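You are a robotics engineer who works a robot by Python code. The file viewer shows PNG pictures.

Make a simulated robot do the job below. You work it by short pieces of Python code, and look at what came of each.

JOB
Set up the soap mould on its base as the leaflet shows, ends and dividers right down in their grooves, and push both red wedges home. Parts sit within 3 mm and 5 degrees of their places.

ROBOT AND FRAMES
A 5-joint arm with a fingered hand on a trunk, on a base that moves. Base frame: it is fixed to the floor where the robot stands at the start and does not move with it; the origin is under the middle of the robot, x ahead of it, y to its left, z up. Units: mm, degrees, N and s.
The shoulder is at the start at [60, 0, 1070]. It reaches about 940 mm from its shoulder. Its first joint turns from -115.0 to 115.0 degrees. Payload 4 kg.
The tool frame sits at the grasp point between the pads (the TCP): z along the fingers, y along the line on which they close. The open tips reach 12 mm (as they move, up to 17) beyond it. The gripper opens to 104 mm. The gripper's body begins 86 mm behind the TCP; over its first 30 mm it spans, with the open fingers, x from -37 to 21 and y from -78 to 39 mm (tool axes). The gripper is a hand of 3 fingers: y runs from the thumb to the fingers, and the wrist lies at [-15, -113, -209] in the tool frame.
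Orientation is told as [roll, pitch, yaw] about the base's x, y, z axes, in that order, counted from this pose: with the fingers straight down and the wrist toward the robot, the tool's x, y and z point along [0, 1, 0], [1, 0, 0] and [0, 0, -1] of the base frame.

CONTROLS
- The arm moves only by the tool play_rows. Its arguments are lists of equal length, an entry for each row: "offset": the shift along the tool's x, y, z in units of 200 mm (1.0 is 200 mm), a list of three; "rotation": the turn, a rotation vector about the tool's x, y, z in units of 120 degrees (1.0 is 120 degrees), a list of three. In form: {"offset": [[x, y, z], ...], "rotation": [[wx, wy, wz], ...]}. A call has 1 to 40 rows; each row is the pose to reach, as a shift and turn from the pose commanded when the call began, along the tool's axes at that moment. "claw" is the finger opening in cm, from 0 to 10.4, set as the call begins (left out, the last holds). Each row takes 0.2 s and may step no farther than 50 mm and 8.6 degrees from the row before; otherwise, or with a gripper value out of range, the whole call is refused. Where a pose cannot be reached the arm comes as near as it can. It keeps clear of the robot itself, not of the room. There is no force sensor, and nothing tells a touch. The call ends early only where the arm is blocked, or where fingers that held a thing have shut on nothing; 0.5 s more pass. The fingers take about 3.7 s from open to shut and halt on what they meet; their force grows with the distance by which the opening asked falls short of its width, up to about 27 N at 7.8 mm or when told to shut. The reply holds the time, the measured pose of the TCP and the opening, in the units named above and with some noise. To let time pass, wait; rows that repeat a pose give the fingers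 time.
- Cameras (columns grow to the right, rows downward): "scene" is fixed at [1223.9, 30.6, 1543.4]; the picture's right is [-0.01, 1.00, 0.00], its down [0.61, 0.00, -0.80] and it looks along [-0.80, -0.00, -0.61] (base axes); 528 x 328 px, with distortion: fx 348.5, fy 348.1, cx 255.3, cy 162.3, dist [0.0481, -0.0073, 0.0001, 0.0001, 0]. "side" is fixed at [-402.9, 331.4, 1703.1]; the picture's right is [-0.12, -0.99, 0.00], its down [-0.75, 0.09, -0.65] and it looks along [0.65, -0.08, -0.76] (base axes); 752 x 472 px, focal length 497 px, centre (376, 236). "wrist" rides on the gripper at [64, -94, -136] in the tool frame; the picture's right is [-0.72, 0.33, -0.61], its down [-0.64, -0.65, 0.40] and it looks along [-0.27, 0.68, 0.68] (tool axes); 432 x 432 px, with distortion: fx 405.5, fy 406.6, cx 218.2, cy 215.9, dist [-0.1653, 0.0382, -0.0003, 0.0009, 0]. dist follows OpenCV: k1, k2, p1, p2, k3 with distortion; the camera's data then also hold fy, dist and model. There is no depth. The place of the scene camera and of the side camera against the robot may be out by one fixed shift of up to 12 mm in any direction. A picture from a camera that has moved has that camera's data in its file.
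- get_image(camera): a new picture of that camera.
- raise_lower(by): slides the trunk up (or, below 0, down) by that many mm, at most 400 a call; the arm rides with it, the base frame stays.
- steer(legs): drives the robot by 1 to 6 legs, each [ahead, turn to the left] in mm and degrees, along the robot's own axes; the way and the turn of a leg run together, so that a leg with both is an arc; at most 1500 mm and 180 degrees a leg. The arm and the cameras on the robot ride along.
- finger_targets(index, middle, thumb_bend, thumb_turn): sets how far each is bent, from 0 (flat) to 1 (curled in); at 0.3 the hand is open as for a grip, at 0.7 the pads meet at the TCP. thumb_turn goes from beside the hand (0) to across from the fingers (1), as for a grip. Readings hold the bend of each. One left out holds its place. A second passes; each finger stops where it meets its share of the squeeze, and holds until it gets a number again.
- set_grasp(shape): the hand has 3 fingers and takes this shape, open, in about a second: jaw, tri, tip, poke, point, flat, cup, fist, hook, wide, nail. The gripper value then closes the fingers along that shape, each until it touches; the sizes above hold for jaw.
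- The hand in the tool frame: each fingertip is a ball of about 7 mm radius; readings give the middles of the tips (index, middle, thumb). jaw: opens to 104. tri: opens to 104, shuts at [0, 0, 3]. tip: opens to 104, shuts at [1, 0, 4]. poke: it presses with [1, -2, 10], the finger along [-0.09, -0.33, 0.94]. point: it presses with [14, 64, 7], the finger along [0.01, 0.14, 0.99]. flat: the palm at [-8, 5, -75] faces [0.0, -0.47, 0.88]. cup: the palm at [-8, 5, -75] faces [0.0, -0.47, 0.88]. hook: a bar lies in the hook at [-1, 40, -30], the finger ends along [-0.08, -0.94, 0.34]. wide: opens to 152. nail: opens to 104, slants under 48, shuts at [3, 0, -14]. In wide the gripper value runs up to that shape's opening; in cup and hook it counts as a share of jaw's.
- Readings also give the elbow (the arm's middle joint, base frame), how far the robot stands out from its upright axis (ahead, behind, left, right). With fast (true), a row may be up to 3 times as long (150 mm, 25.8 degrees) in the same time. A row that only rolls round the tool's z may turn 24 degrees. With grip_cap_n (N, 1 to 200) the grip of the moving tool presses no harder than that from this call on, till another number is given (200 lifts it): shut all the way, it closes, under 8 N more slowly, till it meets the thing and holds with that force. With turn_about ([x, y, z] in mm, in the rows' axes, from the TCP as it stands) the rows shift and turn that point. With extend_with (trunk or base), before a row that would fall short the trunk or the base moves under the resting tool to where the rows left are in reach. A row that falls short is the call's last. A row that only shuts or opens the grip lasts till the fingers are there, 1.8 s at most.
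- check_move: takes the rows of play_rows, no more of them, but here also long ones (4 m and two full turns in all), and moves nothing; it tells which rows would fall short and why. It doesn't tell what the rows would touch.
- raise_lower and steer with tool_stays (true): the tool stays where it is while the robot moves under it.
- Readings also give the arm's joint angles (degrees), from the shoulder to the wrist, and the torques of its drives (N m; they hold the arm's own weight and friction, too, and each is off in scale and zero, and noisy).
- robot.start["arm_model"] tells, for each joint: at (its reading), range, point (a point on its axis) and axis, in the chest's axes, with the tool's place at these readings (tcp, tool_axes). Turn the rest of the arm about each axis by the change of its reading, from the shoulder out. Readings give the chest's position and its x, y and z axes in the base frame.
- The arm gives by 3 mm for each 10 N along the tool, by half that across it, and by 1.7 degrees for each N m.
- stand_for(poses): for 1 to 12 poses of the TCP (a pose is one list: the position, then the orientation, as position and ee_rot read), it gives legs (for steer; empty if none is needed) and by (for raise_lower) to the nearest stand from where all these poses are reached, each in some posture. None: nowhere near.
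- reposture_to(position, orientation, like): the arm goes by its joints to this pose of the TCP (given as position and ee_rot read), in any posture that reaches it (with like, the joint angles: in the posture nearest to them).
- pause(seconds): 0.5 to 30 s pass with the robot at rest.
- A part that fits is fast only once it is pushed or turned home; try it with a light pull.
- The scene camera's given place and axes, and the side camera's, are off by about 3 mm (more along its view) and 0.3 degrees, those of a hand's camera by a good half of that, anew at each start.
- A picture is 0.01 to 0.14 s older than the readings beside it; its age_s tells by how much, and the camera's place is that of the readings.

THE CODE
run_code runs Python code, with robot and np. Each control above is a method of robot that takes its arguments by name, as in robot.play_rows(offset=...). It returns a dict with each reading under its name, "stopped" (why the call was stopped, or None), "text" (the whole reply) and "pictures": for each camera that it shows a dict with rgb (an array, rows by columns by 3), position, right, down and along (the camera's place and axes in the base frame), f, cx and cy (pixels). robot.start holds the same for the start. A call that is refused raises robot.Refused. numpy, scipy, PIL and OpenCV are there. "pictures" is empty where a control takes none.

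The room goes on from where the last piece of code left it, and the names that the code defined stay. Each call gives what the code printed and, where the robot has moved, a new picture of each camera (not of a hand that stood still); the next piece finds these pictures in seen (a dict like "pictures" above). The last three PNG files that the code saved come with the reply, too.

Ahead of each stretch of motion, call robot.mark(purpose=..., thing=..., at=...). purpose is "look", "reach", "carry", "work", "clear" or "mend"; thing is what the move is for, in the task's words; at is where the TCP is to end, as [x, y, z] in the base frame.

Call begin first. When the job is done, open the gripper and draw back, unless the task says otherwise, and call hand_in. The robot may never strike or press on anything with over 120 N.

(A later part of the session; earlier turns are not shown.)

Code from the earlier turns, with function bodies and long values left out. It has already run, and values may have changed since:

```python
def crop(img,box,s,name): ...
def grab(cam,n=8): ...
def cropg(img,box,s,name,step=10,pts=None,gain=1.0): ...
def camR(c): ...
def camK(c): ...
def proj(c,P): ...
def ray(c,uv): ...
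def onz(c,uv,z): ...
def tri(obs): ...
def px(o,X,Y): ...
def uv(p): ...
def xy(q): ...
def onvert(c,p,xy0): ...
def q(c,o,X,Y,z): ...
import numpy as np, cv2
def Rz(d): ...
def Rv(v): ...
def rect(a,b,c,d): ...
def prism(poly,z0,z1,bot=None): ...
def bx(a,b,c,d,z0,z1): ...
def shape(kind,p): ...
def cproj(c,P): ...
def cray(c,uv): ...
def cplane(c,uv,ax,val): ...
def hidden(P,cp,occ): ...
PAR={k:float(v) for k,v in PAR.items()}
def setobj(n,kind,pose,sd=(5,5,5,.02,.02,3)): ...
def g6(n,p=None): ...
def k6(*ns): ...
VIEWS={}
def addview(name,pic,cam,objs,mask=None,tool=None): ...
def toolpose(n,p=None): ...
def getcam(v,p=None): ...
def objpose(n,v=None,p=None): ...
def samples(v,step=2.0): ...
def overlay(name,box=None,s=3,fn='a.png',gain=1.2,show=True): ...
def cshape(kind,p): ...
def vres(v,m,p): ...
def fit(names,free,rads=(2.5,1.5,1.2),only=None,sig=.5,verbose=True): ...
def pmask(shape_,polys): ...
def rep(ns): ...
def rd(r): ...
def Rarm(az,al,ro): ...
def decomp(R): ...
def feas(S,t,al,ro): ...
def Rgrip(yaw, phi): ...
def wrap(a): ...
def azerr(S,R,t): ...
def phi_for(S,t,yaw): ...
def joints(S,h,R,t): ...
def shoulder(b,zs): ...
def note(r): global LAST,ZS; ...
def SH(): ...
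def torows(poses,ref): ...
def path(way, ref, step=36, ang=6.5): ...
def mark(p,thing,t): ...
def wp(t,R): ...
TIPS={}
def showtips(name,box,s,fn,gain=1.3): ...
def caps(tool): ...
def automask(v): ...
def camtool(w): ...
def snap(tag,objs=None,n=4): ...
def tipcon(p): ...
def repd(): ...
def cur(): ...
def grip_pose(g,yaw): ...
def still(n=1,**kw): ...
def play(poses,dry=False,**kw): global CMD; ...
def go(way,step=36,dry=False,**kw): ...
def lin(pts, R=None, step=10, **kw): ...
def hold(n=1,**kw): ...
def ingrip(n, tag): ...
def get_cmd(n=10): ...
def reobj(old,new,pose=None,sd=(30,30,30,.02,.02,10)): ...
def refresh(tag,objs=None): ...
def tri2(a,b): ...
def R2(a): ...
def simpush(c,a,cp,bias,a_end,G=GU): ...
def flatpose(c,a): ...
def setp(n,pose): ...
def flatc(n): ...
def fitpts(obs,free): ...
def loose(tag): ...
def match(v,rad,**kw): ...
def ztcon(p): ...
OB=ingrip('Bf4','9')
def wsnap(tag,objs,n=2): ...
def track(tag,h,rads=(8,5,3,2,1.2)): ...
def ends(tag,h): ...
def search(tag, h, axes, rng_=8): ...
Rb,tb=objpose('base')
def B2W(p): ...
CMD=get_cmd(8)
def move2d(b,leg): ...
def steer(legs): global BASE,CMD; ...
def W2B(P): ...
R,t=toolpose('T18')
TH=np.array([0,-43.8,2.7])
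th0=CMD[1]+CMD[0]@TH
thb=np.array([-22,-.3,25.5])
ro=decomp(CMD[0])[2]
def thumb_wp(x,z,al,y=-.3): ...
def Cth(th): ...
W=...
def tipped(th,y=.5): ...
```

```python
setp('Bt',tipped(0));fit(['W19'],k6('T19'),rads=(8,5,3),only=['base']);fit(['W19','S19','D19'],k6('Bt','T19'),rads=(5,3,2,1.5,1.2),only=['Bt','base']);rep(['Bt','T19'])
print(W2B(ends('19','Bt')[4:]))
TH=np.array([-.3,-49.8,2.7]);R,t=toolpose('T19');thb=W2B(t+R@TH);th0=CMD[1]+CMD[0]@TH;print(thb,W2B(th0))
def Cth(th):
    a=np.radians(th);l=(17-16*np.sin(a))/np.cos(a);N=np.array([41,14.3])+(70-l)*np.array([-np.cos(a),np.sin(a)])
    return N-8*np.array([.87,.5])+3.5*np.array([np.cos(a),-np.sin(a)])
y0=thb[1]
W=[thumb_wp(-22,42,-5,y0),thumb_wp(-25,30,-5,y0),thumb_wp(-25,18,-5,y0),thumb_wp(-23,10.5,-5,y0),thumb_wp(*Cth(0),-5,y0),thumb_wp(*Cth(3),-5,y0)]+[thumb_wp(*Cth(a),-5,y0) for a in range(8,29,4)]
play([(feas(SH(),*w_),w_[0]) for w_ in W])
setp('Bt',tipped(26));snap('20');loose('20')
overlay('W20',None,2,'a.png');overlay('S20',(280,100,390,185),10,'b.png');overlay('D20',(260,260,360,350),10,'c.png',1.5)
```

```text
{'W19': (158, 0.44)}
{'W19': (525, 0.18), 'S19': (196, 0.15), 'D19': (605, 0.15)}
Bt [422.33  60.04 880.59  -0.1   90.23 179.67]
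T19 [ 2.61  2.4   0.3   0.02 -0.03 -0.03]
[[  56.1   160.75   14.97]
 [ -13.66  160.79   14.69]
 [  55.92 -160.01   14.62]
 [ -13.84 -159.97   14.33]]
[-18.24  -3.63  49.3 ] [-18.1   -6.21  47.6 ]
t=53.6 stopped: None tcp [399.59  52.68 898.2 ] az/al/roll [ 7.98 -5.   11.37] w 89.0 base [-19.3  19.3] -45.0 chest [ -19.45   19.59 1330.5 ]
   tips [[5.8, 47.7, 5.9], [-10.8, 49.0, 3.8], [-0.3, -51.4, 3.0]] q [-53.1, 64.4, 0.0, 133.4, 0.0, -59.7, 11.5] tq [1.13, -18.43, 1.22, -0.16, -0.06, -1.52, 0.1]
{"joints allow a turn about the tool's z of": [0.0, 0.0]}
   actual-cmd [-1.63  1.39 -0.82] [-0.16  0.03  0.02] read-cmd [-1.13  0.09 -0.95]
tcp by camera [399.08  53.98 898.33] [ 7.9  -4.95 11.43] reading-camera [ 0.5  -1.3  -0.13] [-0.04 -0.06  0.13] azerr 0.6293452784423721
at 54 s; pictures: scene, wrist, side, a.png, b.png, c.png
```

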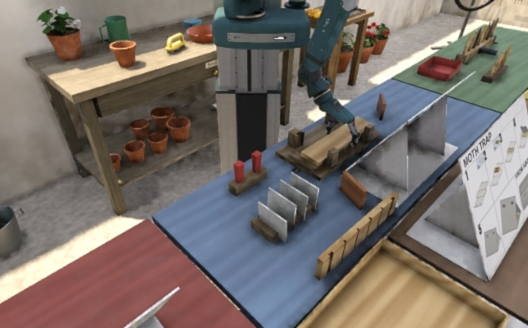

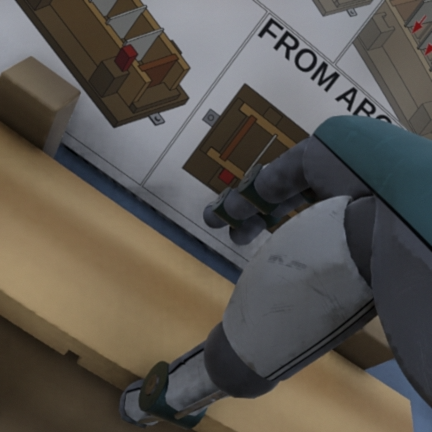

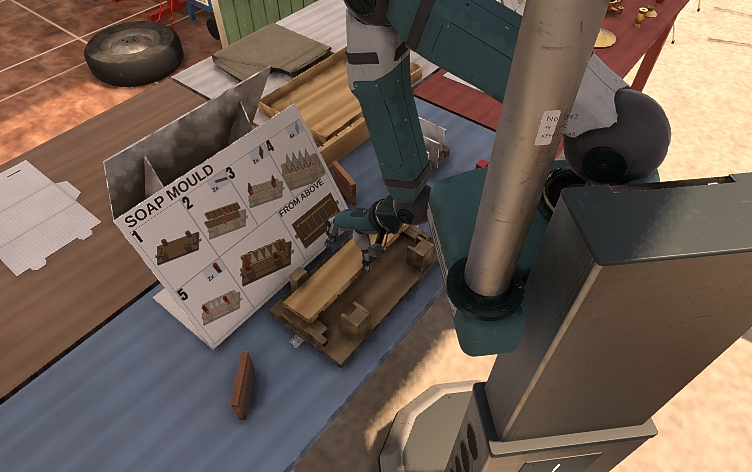

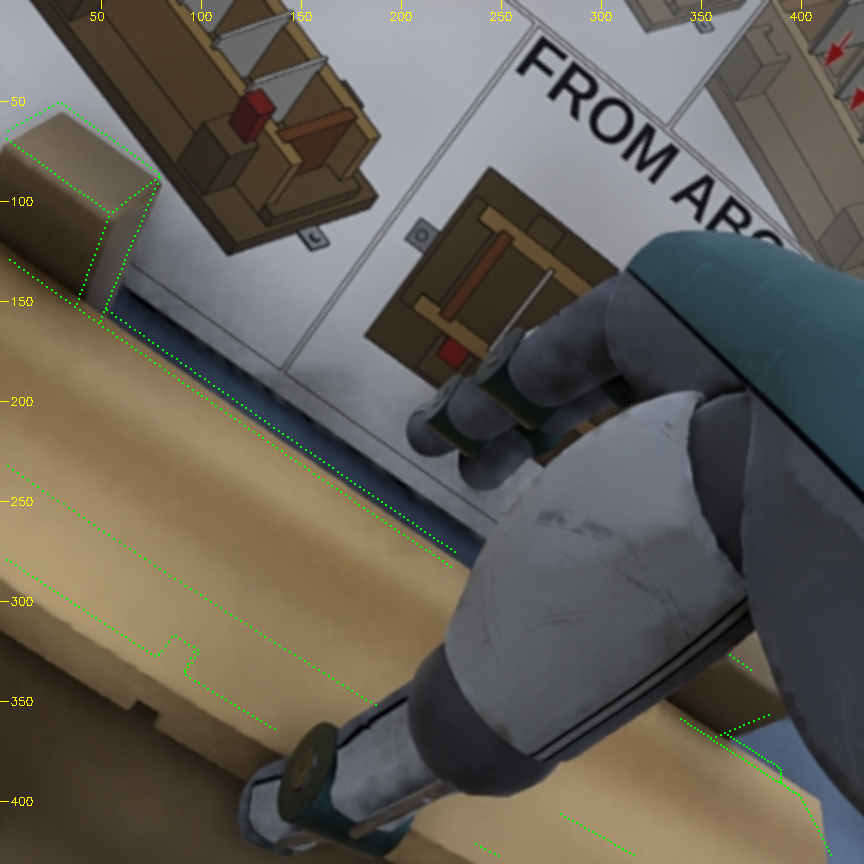

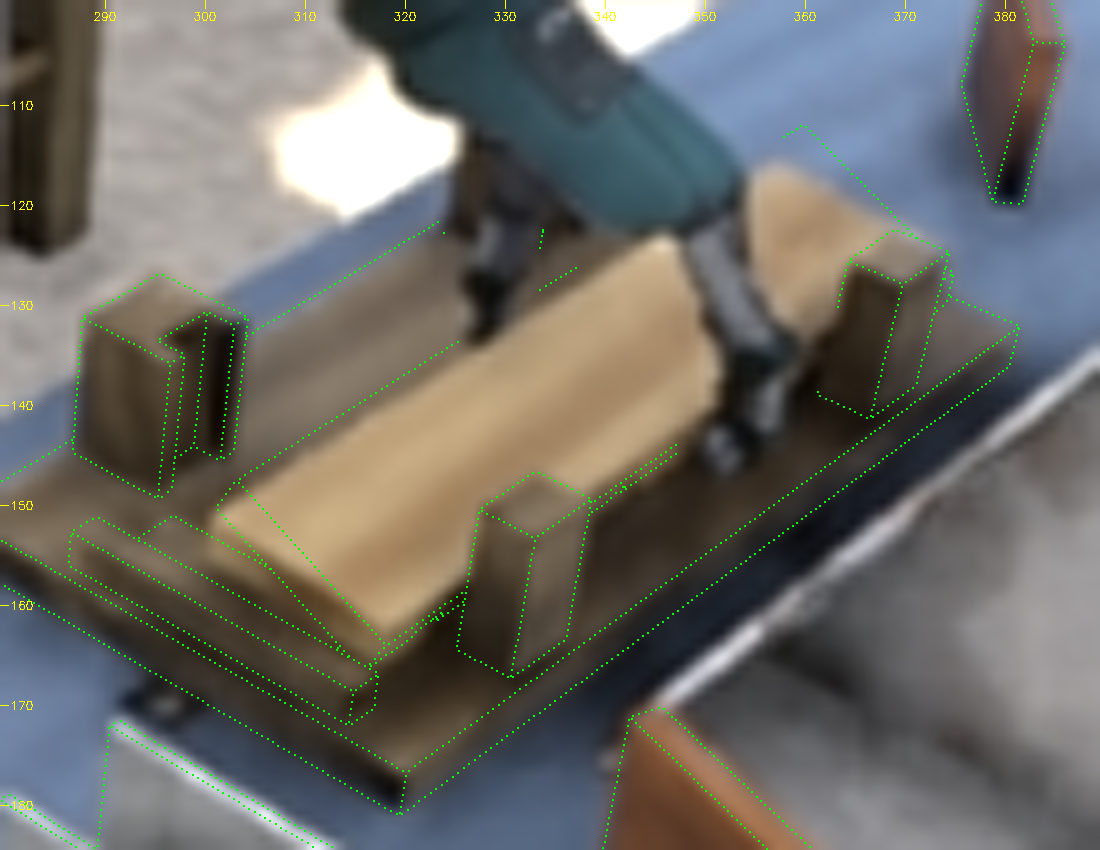

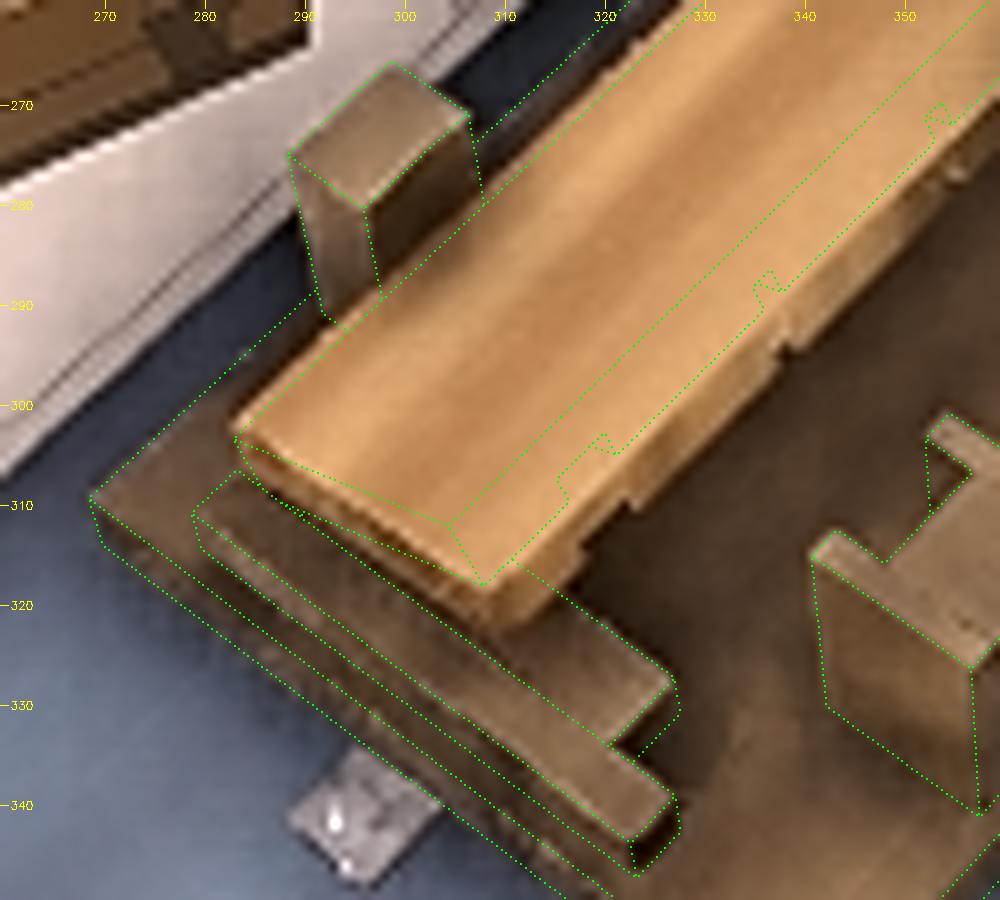

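```python
setp('Bt',tipped(6));fit(['W20'],k6('T20'),rads=(8,5,3),only=['base']);fit(['W20','S20','D20'],k6('Bt','T20'),rads=(8,5,3,2,1.5,1.2),only=['Bt','base']);rep(['Bt','T20'])
print(W2B(ends('20','Bt')));R,t=toolpose('T20');print('thumb',W2B(t+R@TIPS['T20'][2]),'aimed',Cth(28))
def Cth(th,k=7.5):
    a=np.radians(th);l=(17-16*np.sin(a))/np.cos(a);N=np.array([41,14.3])+(70-l)*np.array([-np.cos(a),np.sin(a)])
    return N-8*np.array([.87,.6])+k*np.array([np.cos(a),-np.sin(a)])
for al in (-16,-12,-9):
    W=[thumb_wp(-18,29,-6,y0),thumb_wp(-25,24,(al-6)/2,y0),thumb_wp(-25,15,al,y0),thumb_wp(-22,9.8,al,y0),thumb_wp(-16,9.8,al,y0),thumb_wp(*Cth(0),al,y0),thumb_wp(*Cth(3),al,y0)]+[thumb_wp(*Cth(a),al,y0) for a in range(8,33,4)]
    play([(feas(SH(),*w_),w_[0]) for w_ in W],dry=True)
```

```text
{'W20': (155, 0.43)}
{'W20': (347, 0.15), 'S20': (191, 0.15), 'D20': (582, 0.15)}
Bt [422.81  59.99 880.02   0.12  84.62 179.77]
T20 [1.28 1.74 0.78 0.03 0.02 0.01]
[[  57.41  160.69   29.79]
 [ -12.04  160.79   36.34]
 [  57.   -160.06   30.24]
 [ -12.45 -159.96   36.79]
 [  55.93  160.67   14.04]
 [ -13.52  160.77   20.58]
 [  55.51 -160.08   14.48]
 [ -13.94 -159.98   21.03]]
thumb [-16.99  -3.06  34.35] aimed [-15.19  36.47]
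14 rows; every row is in reach
fingertips at the last pose, as now bent (base frame): [[278.0, 360.0, 917.0], [291.0, 348.0, 916.0], [212.0, 289.0, 893.0]]
14 rows; every row is in reach
fingertips at the last pose, as now bent (base frame): [[279.0, 361.0, 910.0], [292.0, 349.0, 910.0], [212.0, 289.0, 893.0]]
14 rows; every row is in reach
fingertips at the last pose, as now bent (base frame): [[280.0, 361.0, 905.0], [292.0, 350.0, 905.0], [212.0, 288.0, 893.0]]
at 54 s; pictures: scene, wrist, side
```

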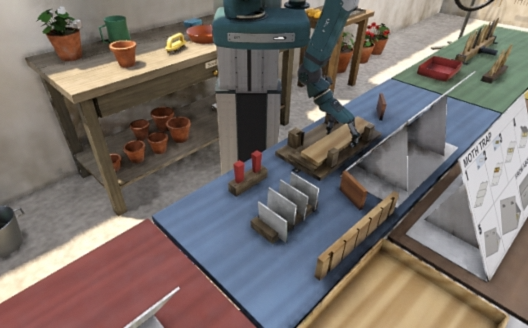

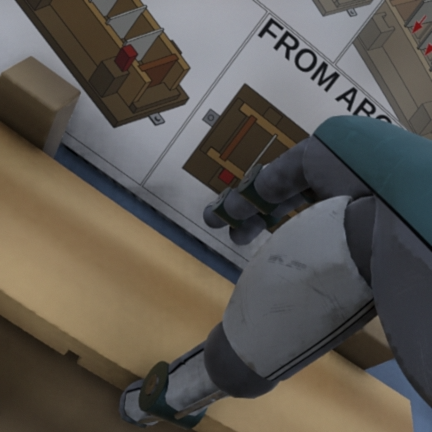

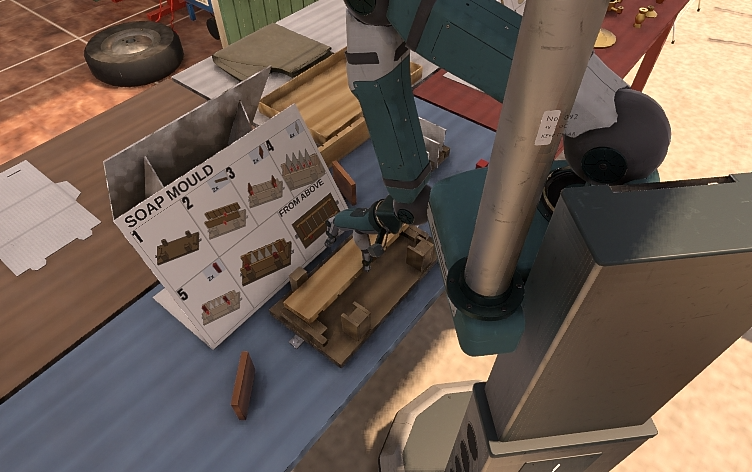

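```python
al=-16
W=[thumb_wp(-18,29,-6,y0),thumb_wp(-25,24,(al-6)/2,y0),thumb_wp(-25,15,al,y0),thumb_wp(-22,9.8,al,y0),thumb_wp(-16,9.8,al,y0),thumb_wp(*Cth(0,9),al,y0),thumb_wp(*Cth(3,9),al,y0)]+[thumb_wp(*Cth(a,9),al,y0) for a in range(8,33,4)]
play([(feas(SH(),*w_),w_[0]) for w_ in W])
snap('21');loose('21')
def findtip(tag,rng_):
    best=[]
    for th in rng_:
        setp('Bt',tipped(th));fit(['S'+tag,'D'+tag],k6('Bt'),rads=(2,1.5,1.2),only=['Bt'],verbose=False)
        sc=0
        for k in 'SD': v=VIEWS[k+tag];m=match(v,1.2,only=['Bt']);sc+=np.sum(m['w']*(np.abs(vres(v,m,PAR))<.4))
        best.append((sc,g6('Bt')))
    best.sort(key=lambda x:-x[0]);setp('Bt',best[0][1]);print(best[0],W2B(ends(tag,'Bt')))
findtip('21',range(0,50,4))
overlay('W21',None,2,'a.png');overlay('S21',(280,100,390,185),10,'b.png');overlay('D21',(260,260,360,350),10,'c.png',1.5)
```

```text
t=56.9 stopped: None tcp [400.51  52.47 908.5 ] az/al/roll [  8.04 -15.67  11.57] w 88.5 base [-19.37  19.37] -45.0 chest [ -19.94   18.67 1329.7 ]
   tips [[5.8, 47.7, 5.9], [-10.8, 49.0, 3.8], [-0.3, -51.4, 3.0]] q [-53.0, 69.6, 0.0, 135.1, 0.0, -77.4, 11.7] tq [0.35, -20.58, 0.9, -2.7, 0.0, -2.4, 0.17]
{"joints allow a turn about the tool's z of": [0.0, 0.0]}
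   actual-cmd [-6.15  1.79  0.58] [-0.01  0.38  0.03] read-cmd [-4.11  0.32  0.13]
tcp by camera [398.46  53.94 908.94] [  7.96 -15.62  11.71] reading-camera [ 2.04 -1.47 -0.44] [-0.11 -0.06  0.17] azerr 0.5890490861798128
(np.float64(97.3919655815414), array([421.02,  60.07, 879.27,   0.04,  67.7 , 179.7 ])) [[  57.91  160.76   28.61]
 [  -6.63  160.87   55.08]
 [  57.44 -160.     28.81]
 [  -7.11 -159.88   55.27]
 [  51.91  160.76   13.97]
 [ -12.64  160.87   40.44]
 [  51.43 -160.     14.16]
 [ -13.11 -159.88   40.63]]
at 57 s; pictures: scene, wrist, side, a.png, b.png, c.png
```

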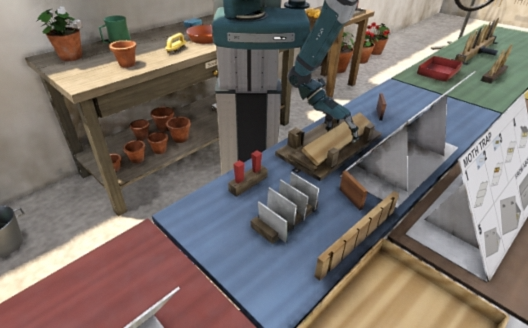

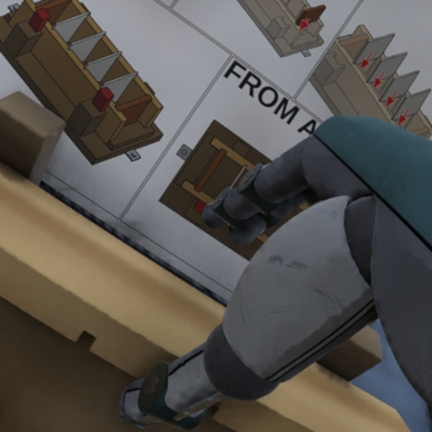

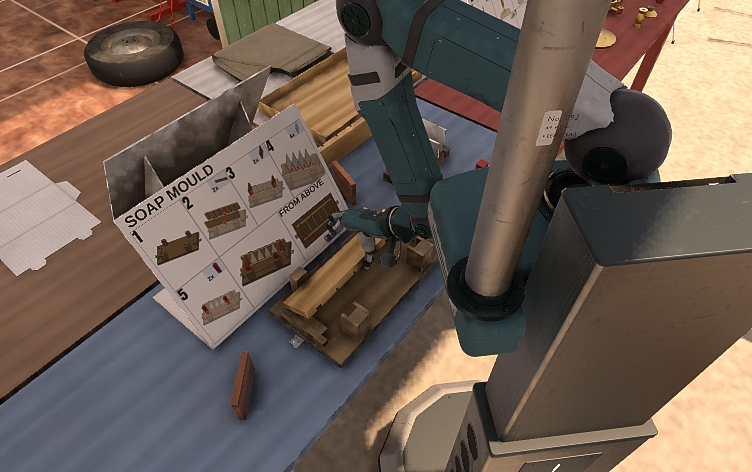

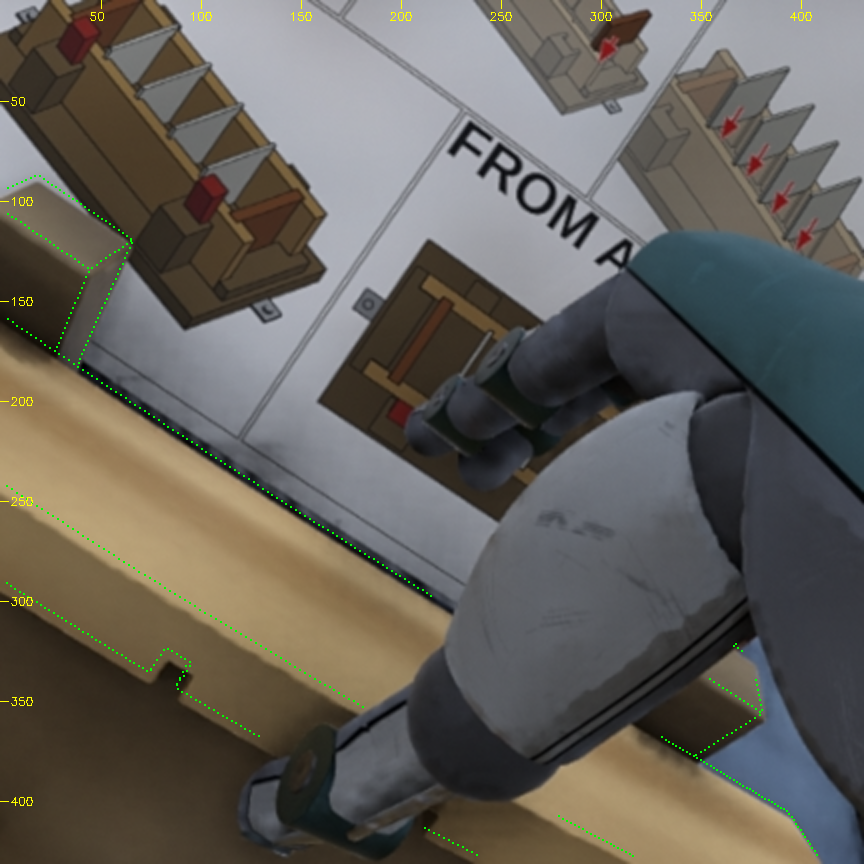

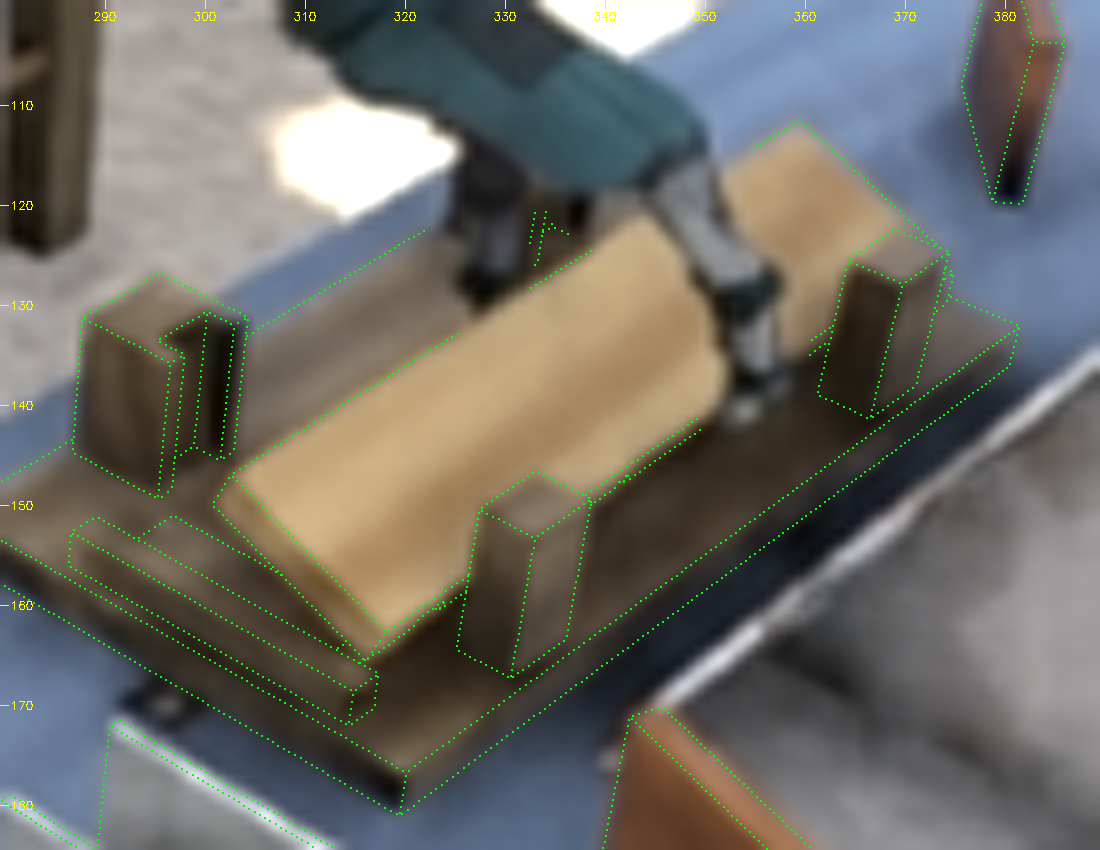

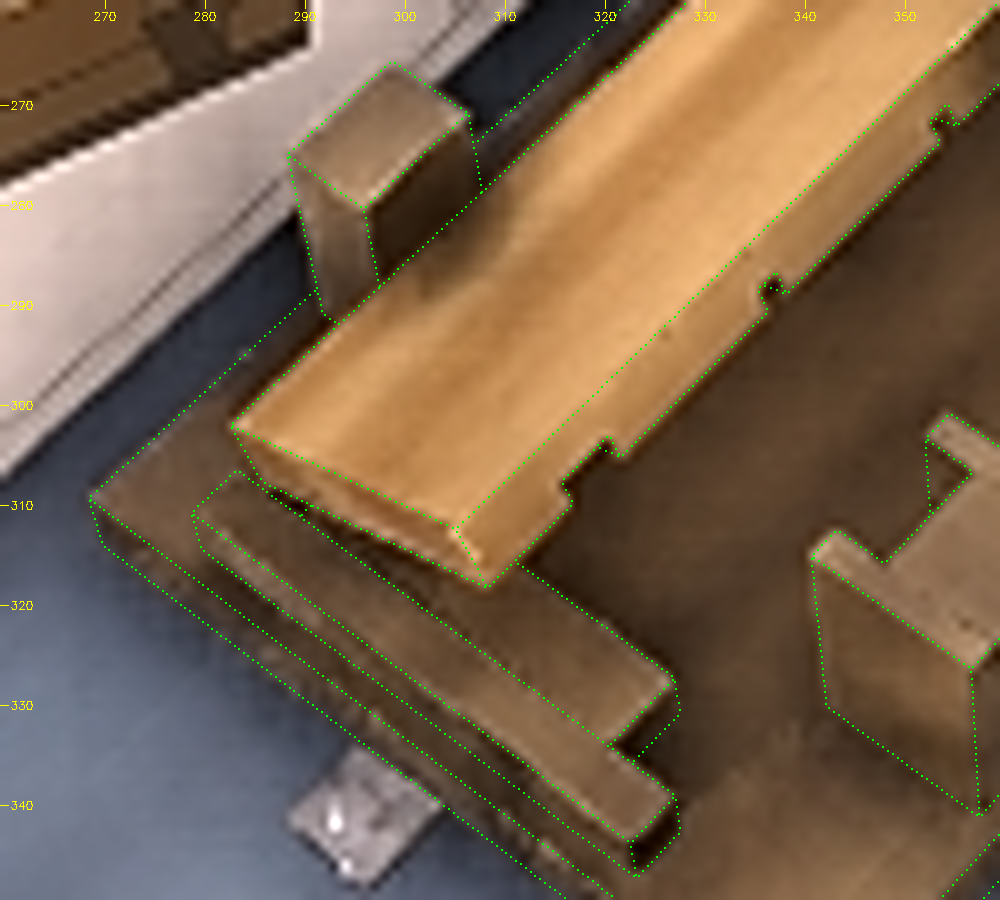

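```python
W=[thumb_wp(*Cth(a,8),al,y0) for a in range(36,66,4)]
play([(feas(SH(),*w_),w_[0]) for w_ in W])
snap('22');loose('22');findtip('22',range(30,80,4));print(Cth(64,8))
overlay('W22',None,2,'a.png');overlay('S22',(280,100,390,185),10,'b.png');overlay('D22',(260,260,360,350),10,'c.png',1.5)
```

```text
t=59.0 stopped: None tcp [423.84  51.76 931.3 ] az/al/roll [  7.51 -15.95  11.39] w 87.9 base [-19.37  19.37] -45.0 chest [ -18.95   20.36 1330.1 ]
   tips [[5.8, 47.7, 5.9], [-10.8, 49.0, 3.8], [0.0, -51.6, 2.7]] q [-52.6, 63.9, 0.0, 135.7, 0.0, -72.6, 11.4] tq [0.55, -16.57, 1.32, 1.18, -0.11, -0.96, 0.09]
{"joints allow a turn about the tool's z of": [0.0, 0.0]}
   actual-cmd [-1.49  0.2   0.39] [-0.12  0.12 -0.01] read-cmd [ 0.59  0.04 -0.42]
tcp by camera [421.76  51.92 932.11] [  7.39 -15.87  11.54] reading-camera [ 2.08 -0.16 -0.81] [-0.11 -0.09  0.2 ] azerr 0.2633934710157462
(np.float64(61.469461132208906), array([416.98,  58.01, 870.32,  -0.18,  14.37, 179.66])) [[  58.54  158.67   14.91]
 [  41.22  158.48   82.48]
 [  58.07 -162.08   13.91]
 [  40.75 -162.27   81.48]
 [  43.2   158.7    10.98]
 [  25.88  158.52   78.55]
 [  42.74 -162.05    9.98]
 [  25.42 -162.24   77.55]]
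[ 9.48 59.85]
at 59 s; pictures: scene, wrist, side, a.png, b.png, c.png
```

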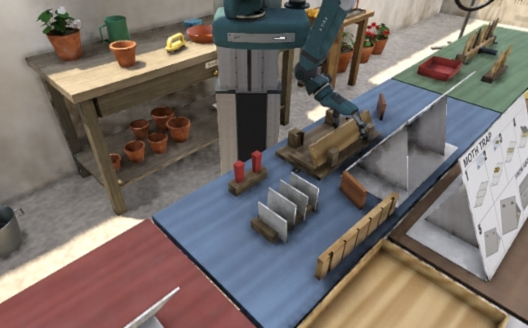

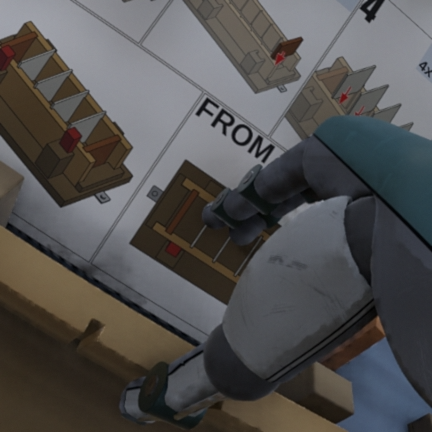

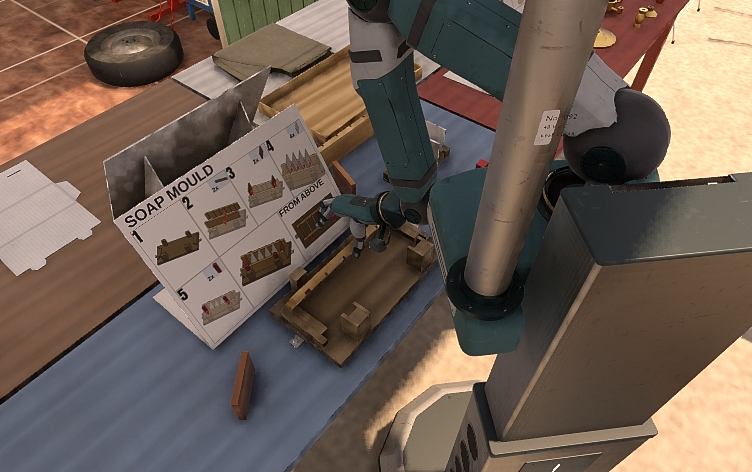

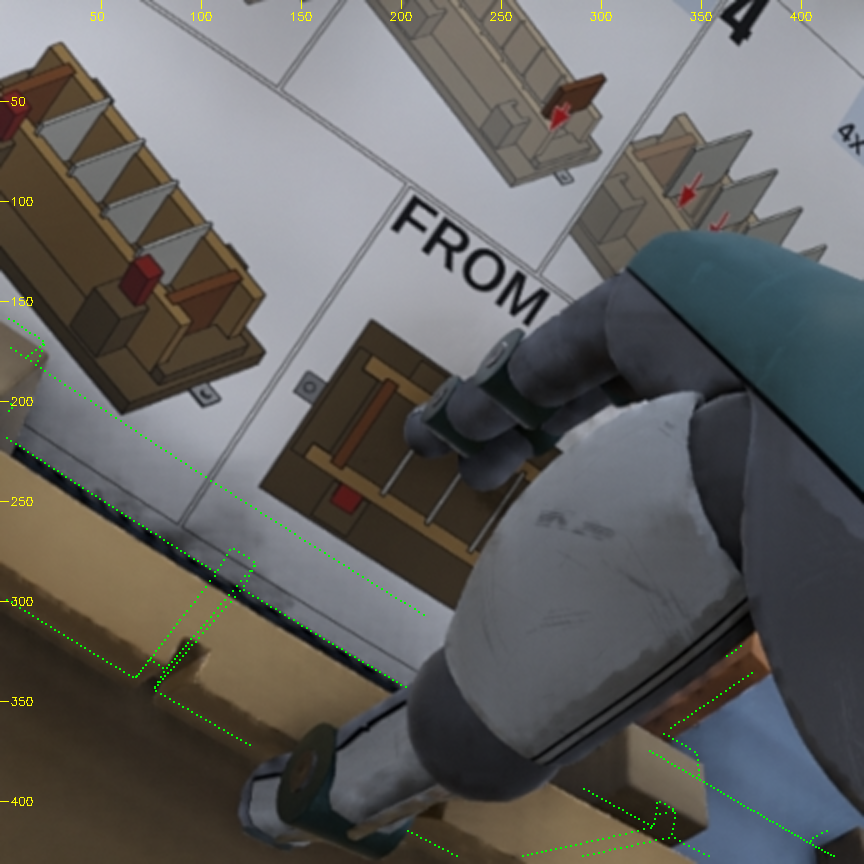

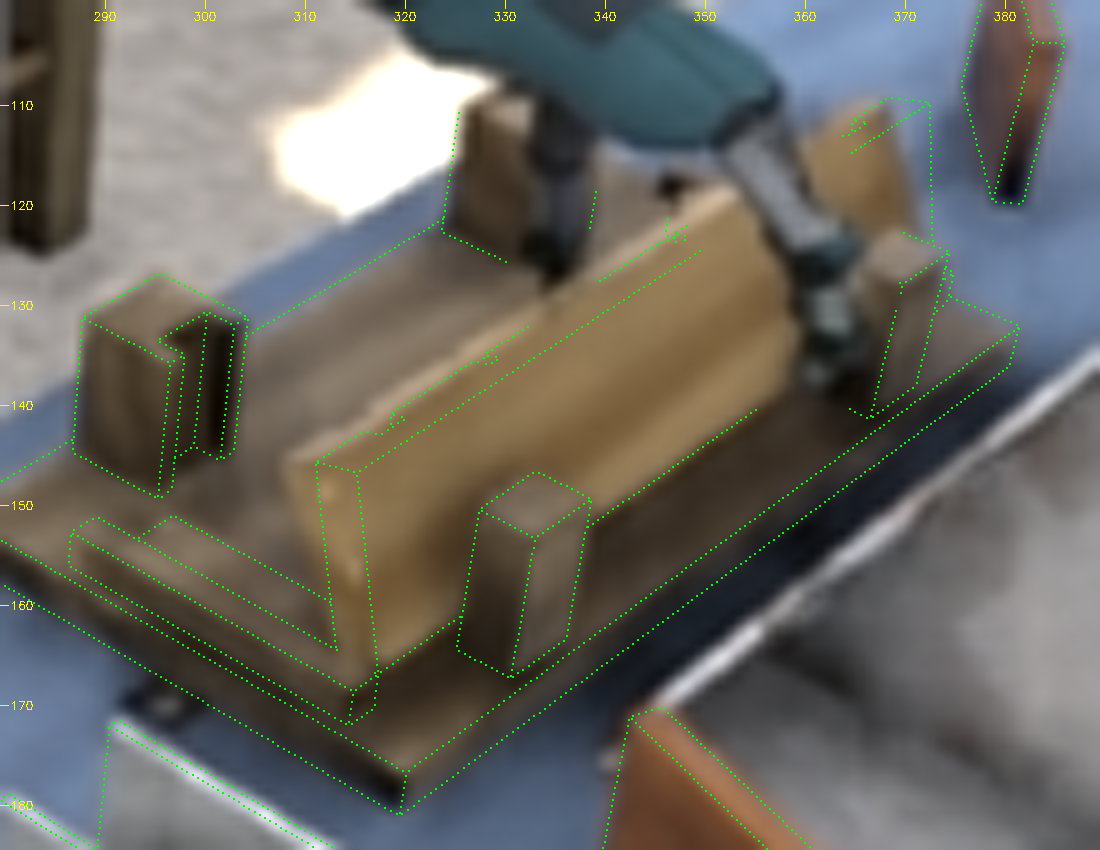

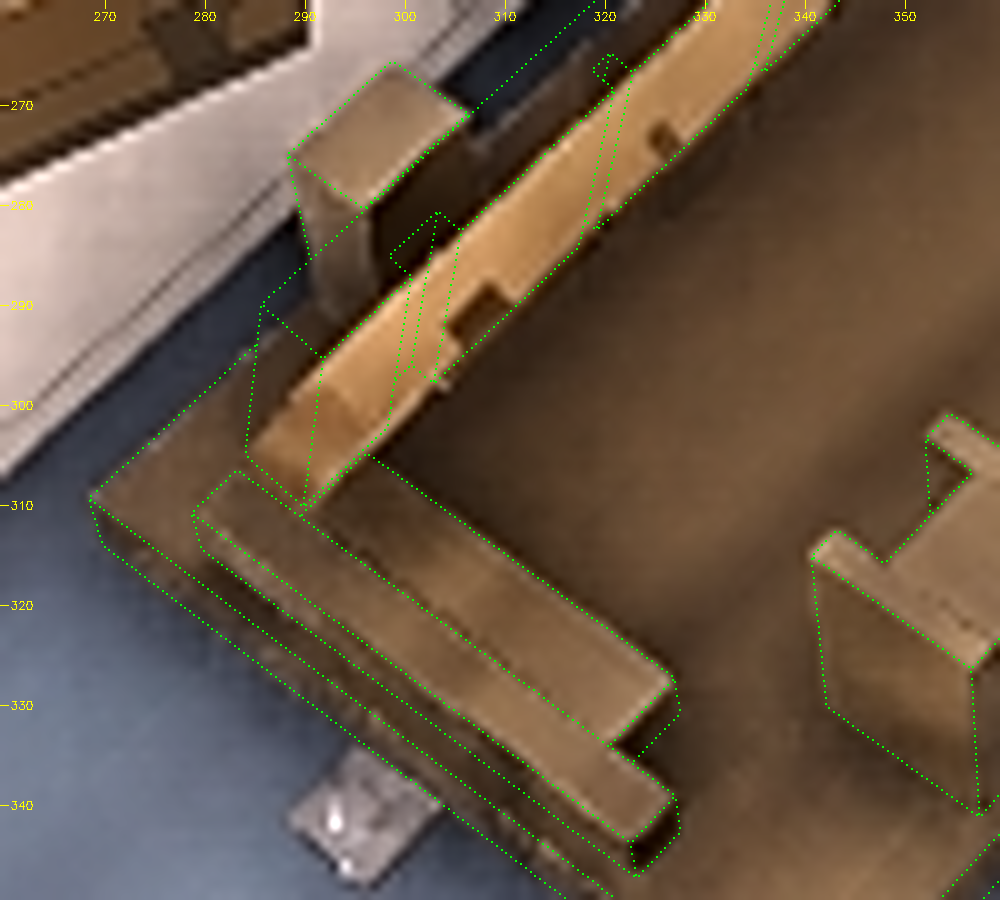

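```python
findtip('22',(54,57,60,63))
W=[thumb_wp(x,z,a,y0) for x,z,a in ((13,61,-16),(17,62,-15),(21,62,-14),(25,62,-13),(28,61.5,-12),(31,60.5,-11),(33.5,59,-10),(35.5,57.5,-10),(37,56,-10),(37,53,-10))]
play([(feas(SH(),*w_),w_[0]) for w_ in W])
reobj('Bt','Bm',[*B2W([49.7,0,0]),0,0,180+PAR['base.c']],(3,3,10,3,3,1))
snap('23');loose('23')
overlay('W23',None,2,'a.png');overlay('S23',(280,100,390,185),10,'b.png');overlay('D23',(260,260,360,350),10,'c.png',1.5)
```

```text
(np.float64(43.57266655849173), array([417.14,  59.51, 869.34,   0.24,  26.85, 179.86])) [[  57.74  160.2    14.4 ]
 [  26.23  160.43   76.64]
 [  57.97 -160.55   15.67]
 [  26.46 -160.32   77.91]
 [  43.62  160.16    7.25]
 [  12.11  160.39   69.49]
 [  43.85 -160.59    8.52]
 [  12.34 -160.36   70.76]]
t=61.5 stopped: None tcp [451.56  51.19 920.3 ] az/al/roll [  7.09 -10.11  11.75] w 87.9 base [-19.3  19.3] -45.0 chest [ -19.09   20.36 1330.1 ]
   tips [[5.8, 47.7, 5.9], [-10.8, 49.0, 3.8], [0.6, -52.7, 3.2]] q [-52.0, 61.5, 0.0, 129.7, 0.0, -58.2, 11.6] tq [1.06, -17.26, 1.47, -0.3, -0.04, -1.29, 0.14]
{"joints allow a turn about the tool's z of": [0.0, 0.0]}
   actual-cmd [-0.48  2.02  0.33] [0.04 0.09 0.04] read-cmd [-0.57 -0.13  0.4 ]
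tcp by camera [451.64  53.35 920.23] [ 7.02 -9.92 11.73] reading-camera [-0.09 -2.15  0.07] [ 0.04 -0.19  0.06] azerr 0.2798967229306015
at 62 s; pictures: scene, wrist, side, a.png, b.png, c.png
```

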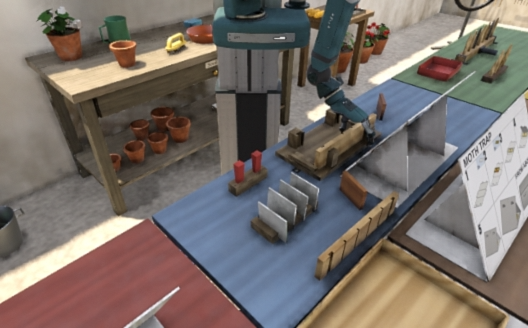

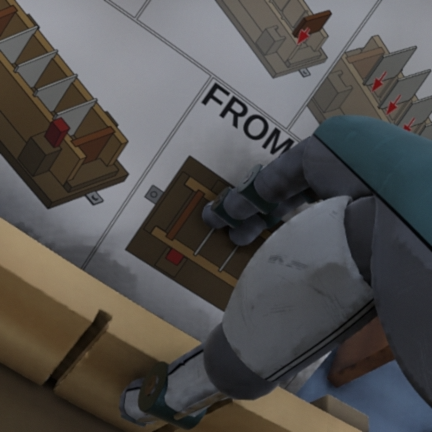

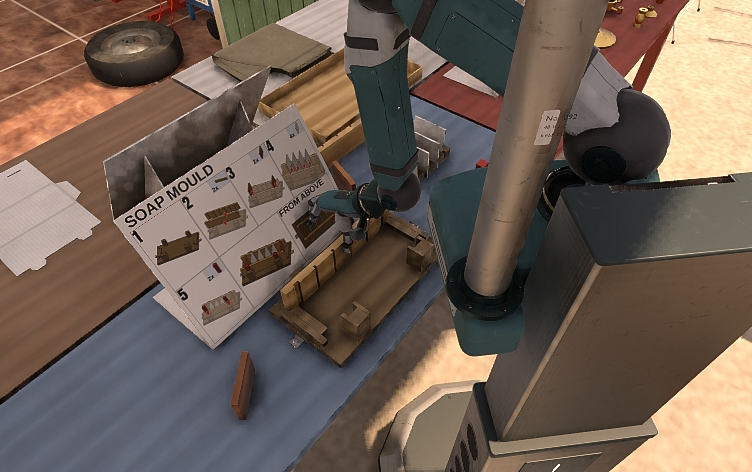

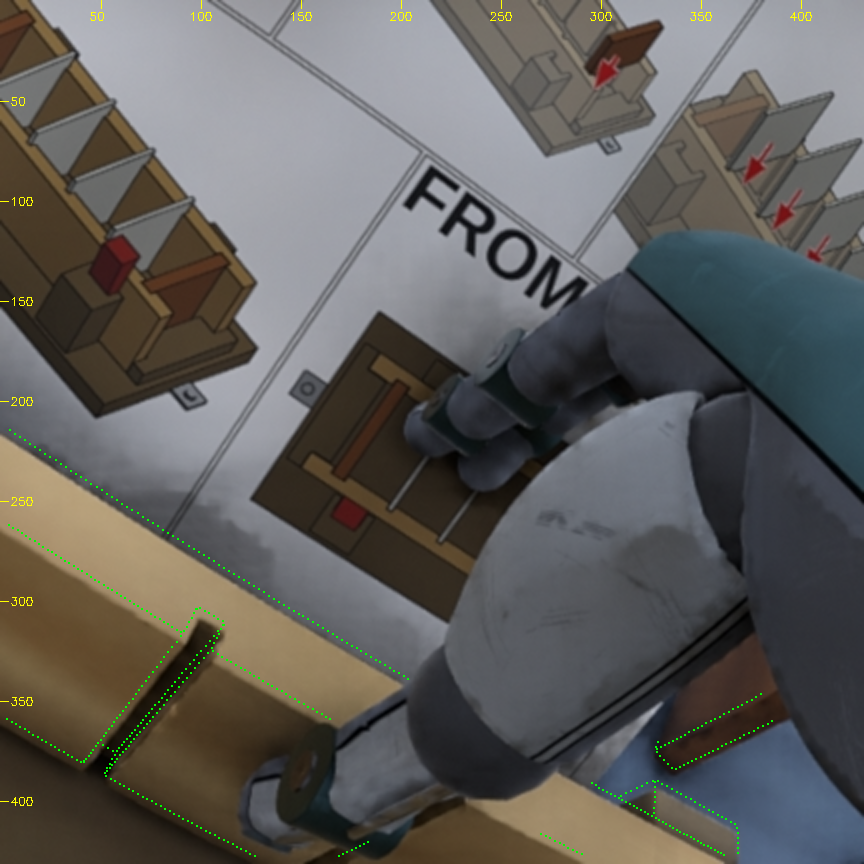

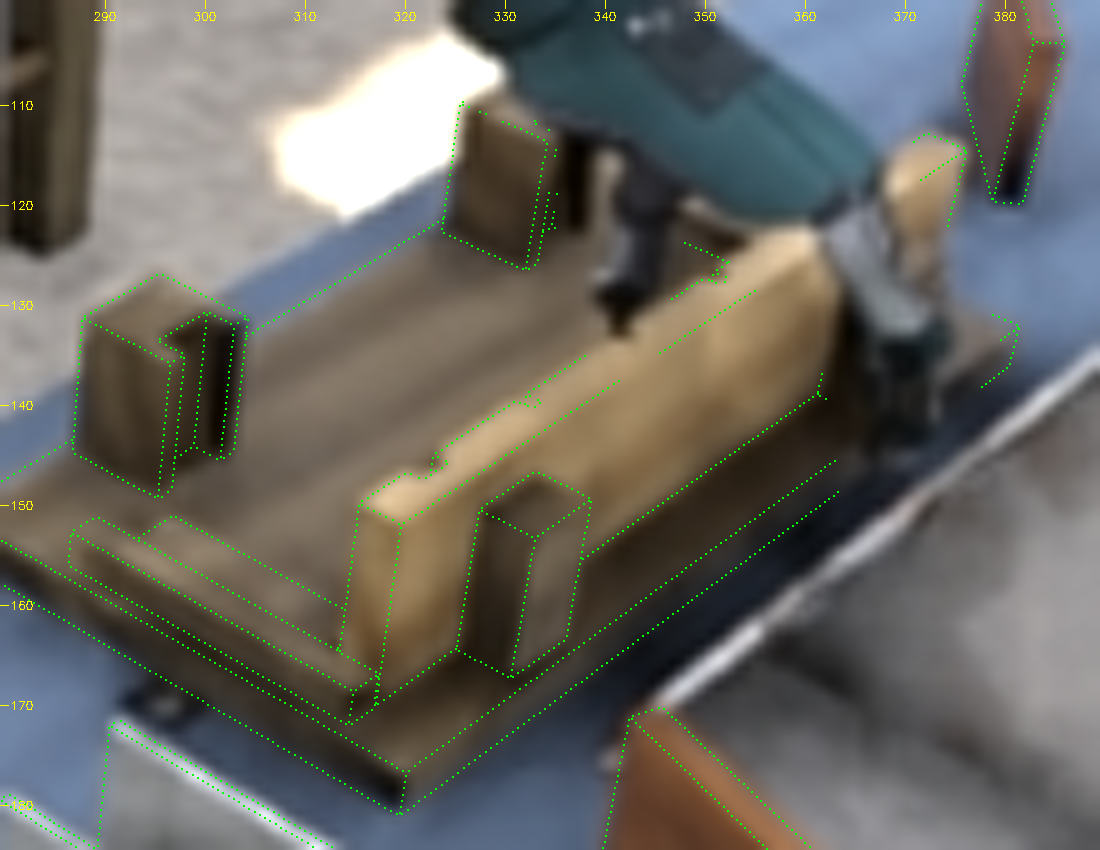

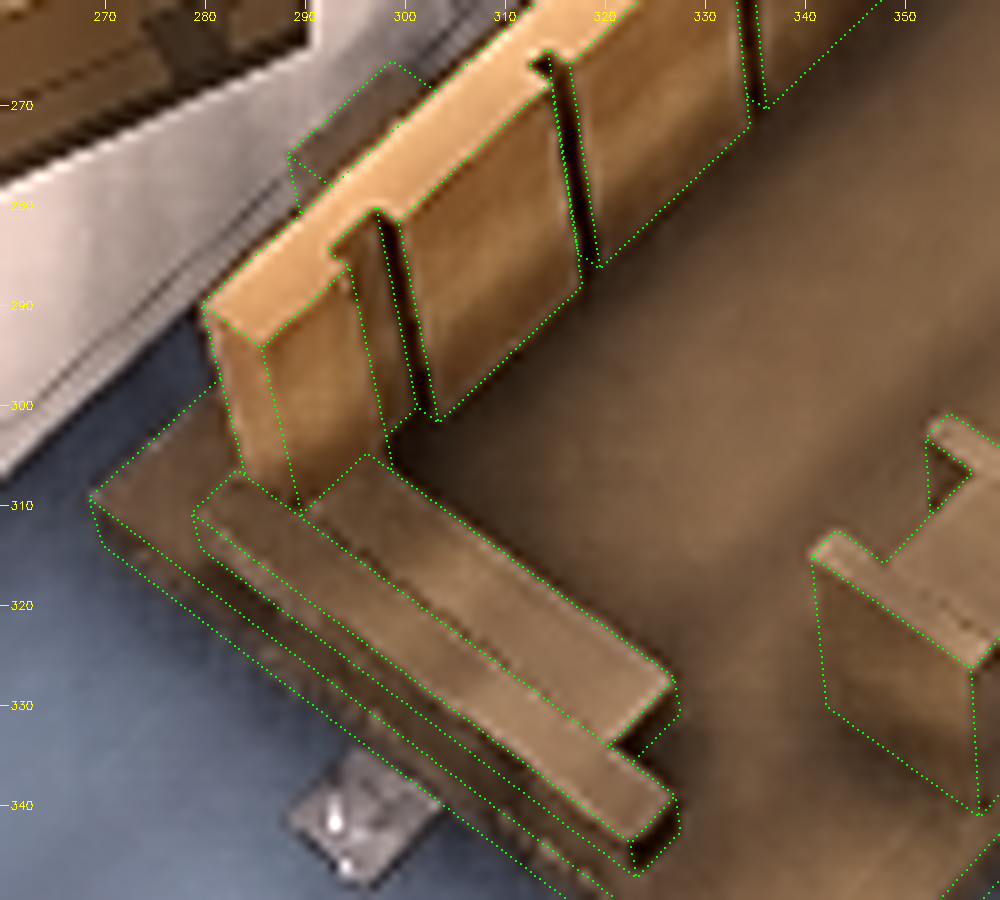

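```python
fit(['W23'],k6('T23'),rads=(8,5,3),only=['base','Bm']);fit(['W23','S23','D23'],k6('Bm','T23'),rads=(3,2,1.5,1.2),only=['Bm','base']);print(W2B(ends('23','Bm')),g6('T23'))
R,t=toolpose('T23');print('thumb',W2B(t+R@TIPS['T23'][2]))
print('tray',cplane(getcam(VIEWS['S0']),(383,239),2,880),cplane(getcam(VIEWS['D0']),(325,137),2,880))
gA=g6('A2');RA,tA=grip_pose([gA[0],gA[1],PAR['zt']+49],gA[5])
t=CMD[1];az,al,ro=decomp(CMD[0])
mark('reach','second side of the mould',tA)
go([(t+[-7,0,12],al,ro),(t+[-14,-5,55],-6,8),(np.array([440,-30,1005.]),-3,0),(np.array([520,-190,1000.]),-2,-15),wp(tA+[0,0,62],RA)],claw=4.0)
snap('24');loose('24')
fit(['W24'],k6('T24'),rads=(8,5,3,2),only=['A2']);rep(['T24']);overlay('W24',None,2,'a.png')
```

```text
{'W23': (452, 0.16)}
{'W23': (449, 0.18), 'S23': (204, 0.16), 'D23': (587, 0.16)}
[[  57.14  160.73    0.87]
 [  57.24  160.6    70.63]
 [  57.33 -160.02    0.26]
 [  57.44 -160.16   70.03]
 [  41.31  160.72    0.89]
 [  41.42  160.59   70.66]
 [  41.51 -160.03    0.29]
 [  41.61 -160.16   70.05]] [ 1.25  1.26  0.88 -0.04 -0.05 -0.04]
thumb [35.13 -1.86 51.71]
tray [ 710.99 -223.32  880.  ] [ 708.15 -218.34  880.  ]
phi -13.53434534048597 tcp [ 657.95 -239.06  892.8 ] joints [-26.11  74.59  74.4   -8.06 -21.8  597.95]
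t=65.1 stopped: None tcp [ 657.75 -239.57  956.  ] az/al/roll [-18.81  -2.05 -21.75] w 39.5 base [-19.3  19.3] -45.0 chest [ -18.67   20.36 1330.1 ]
   tips [[6.1, 26.9, 4.2], [-10.5, 26.8, 4.0], [0.1, -28.8, 3.2]] q [-26.1, 65.4, 0.0, 81.0, 0.0, -5.5, -21.8] tq [0.65, -23.46, 1.34, -4.53, -0.08, -0.73, 0.1]
{"joints allow a turn about the tool's z of": [0.0, 0.0]}
   actual-cmd [-2.12  2.95  1.34] [ 0.02  0.03 -0.19] read-cmd [-0.2  -0.51  1.2 ]
tcp by camera [ 655.83 -236.11  956.15] [-19.08  -2.03 -21.79] reading-camera [ 1.92 -3.46 -0.15] [ 0.02 -0.03  0.23] azerr 0.441969627057091
{'W24': (422, 0.1)}
T24 [ 2.43 -0.2   0.28  0.09 -0.05  0.  ]
at 65 s; pictures: scene, wrist, side, a.png
```

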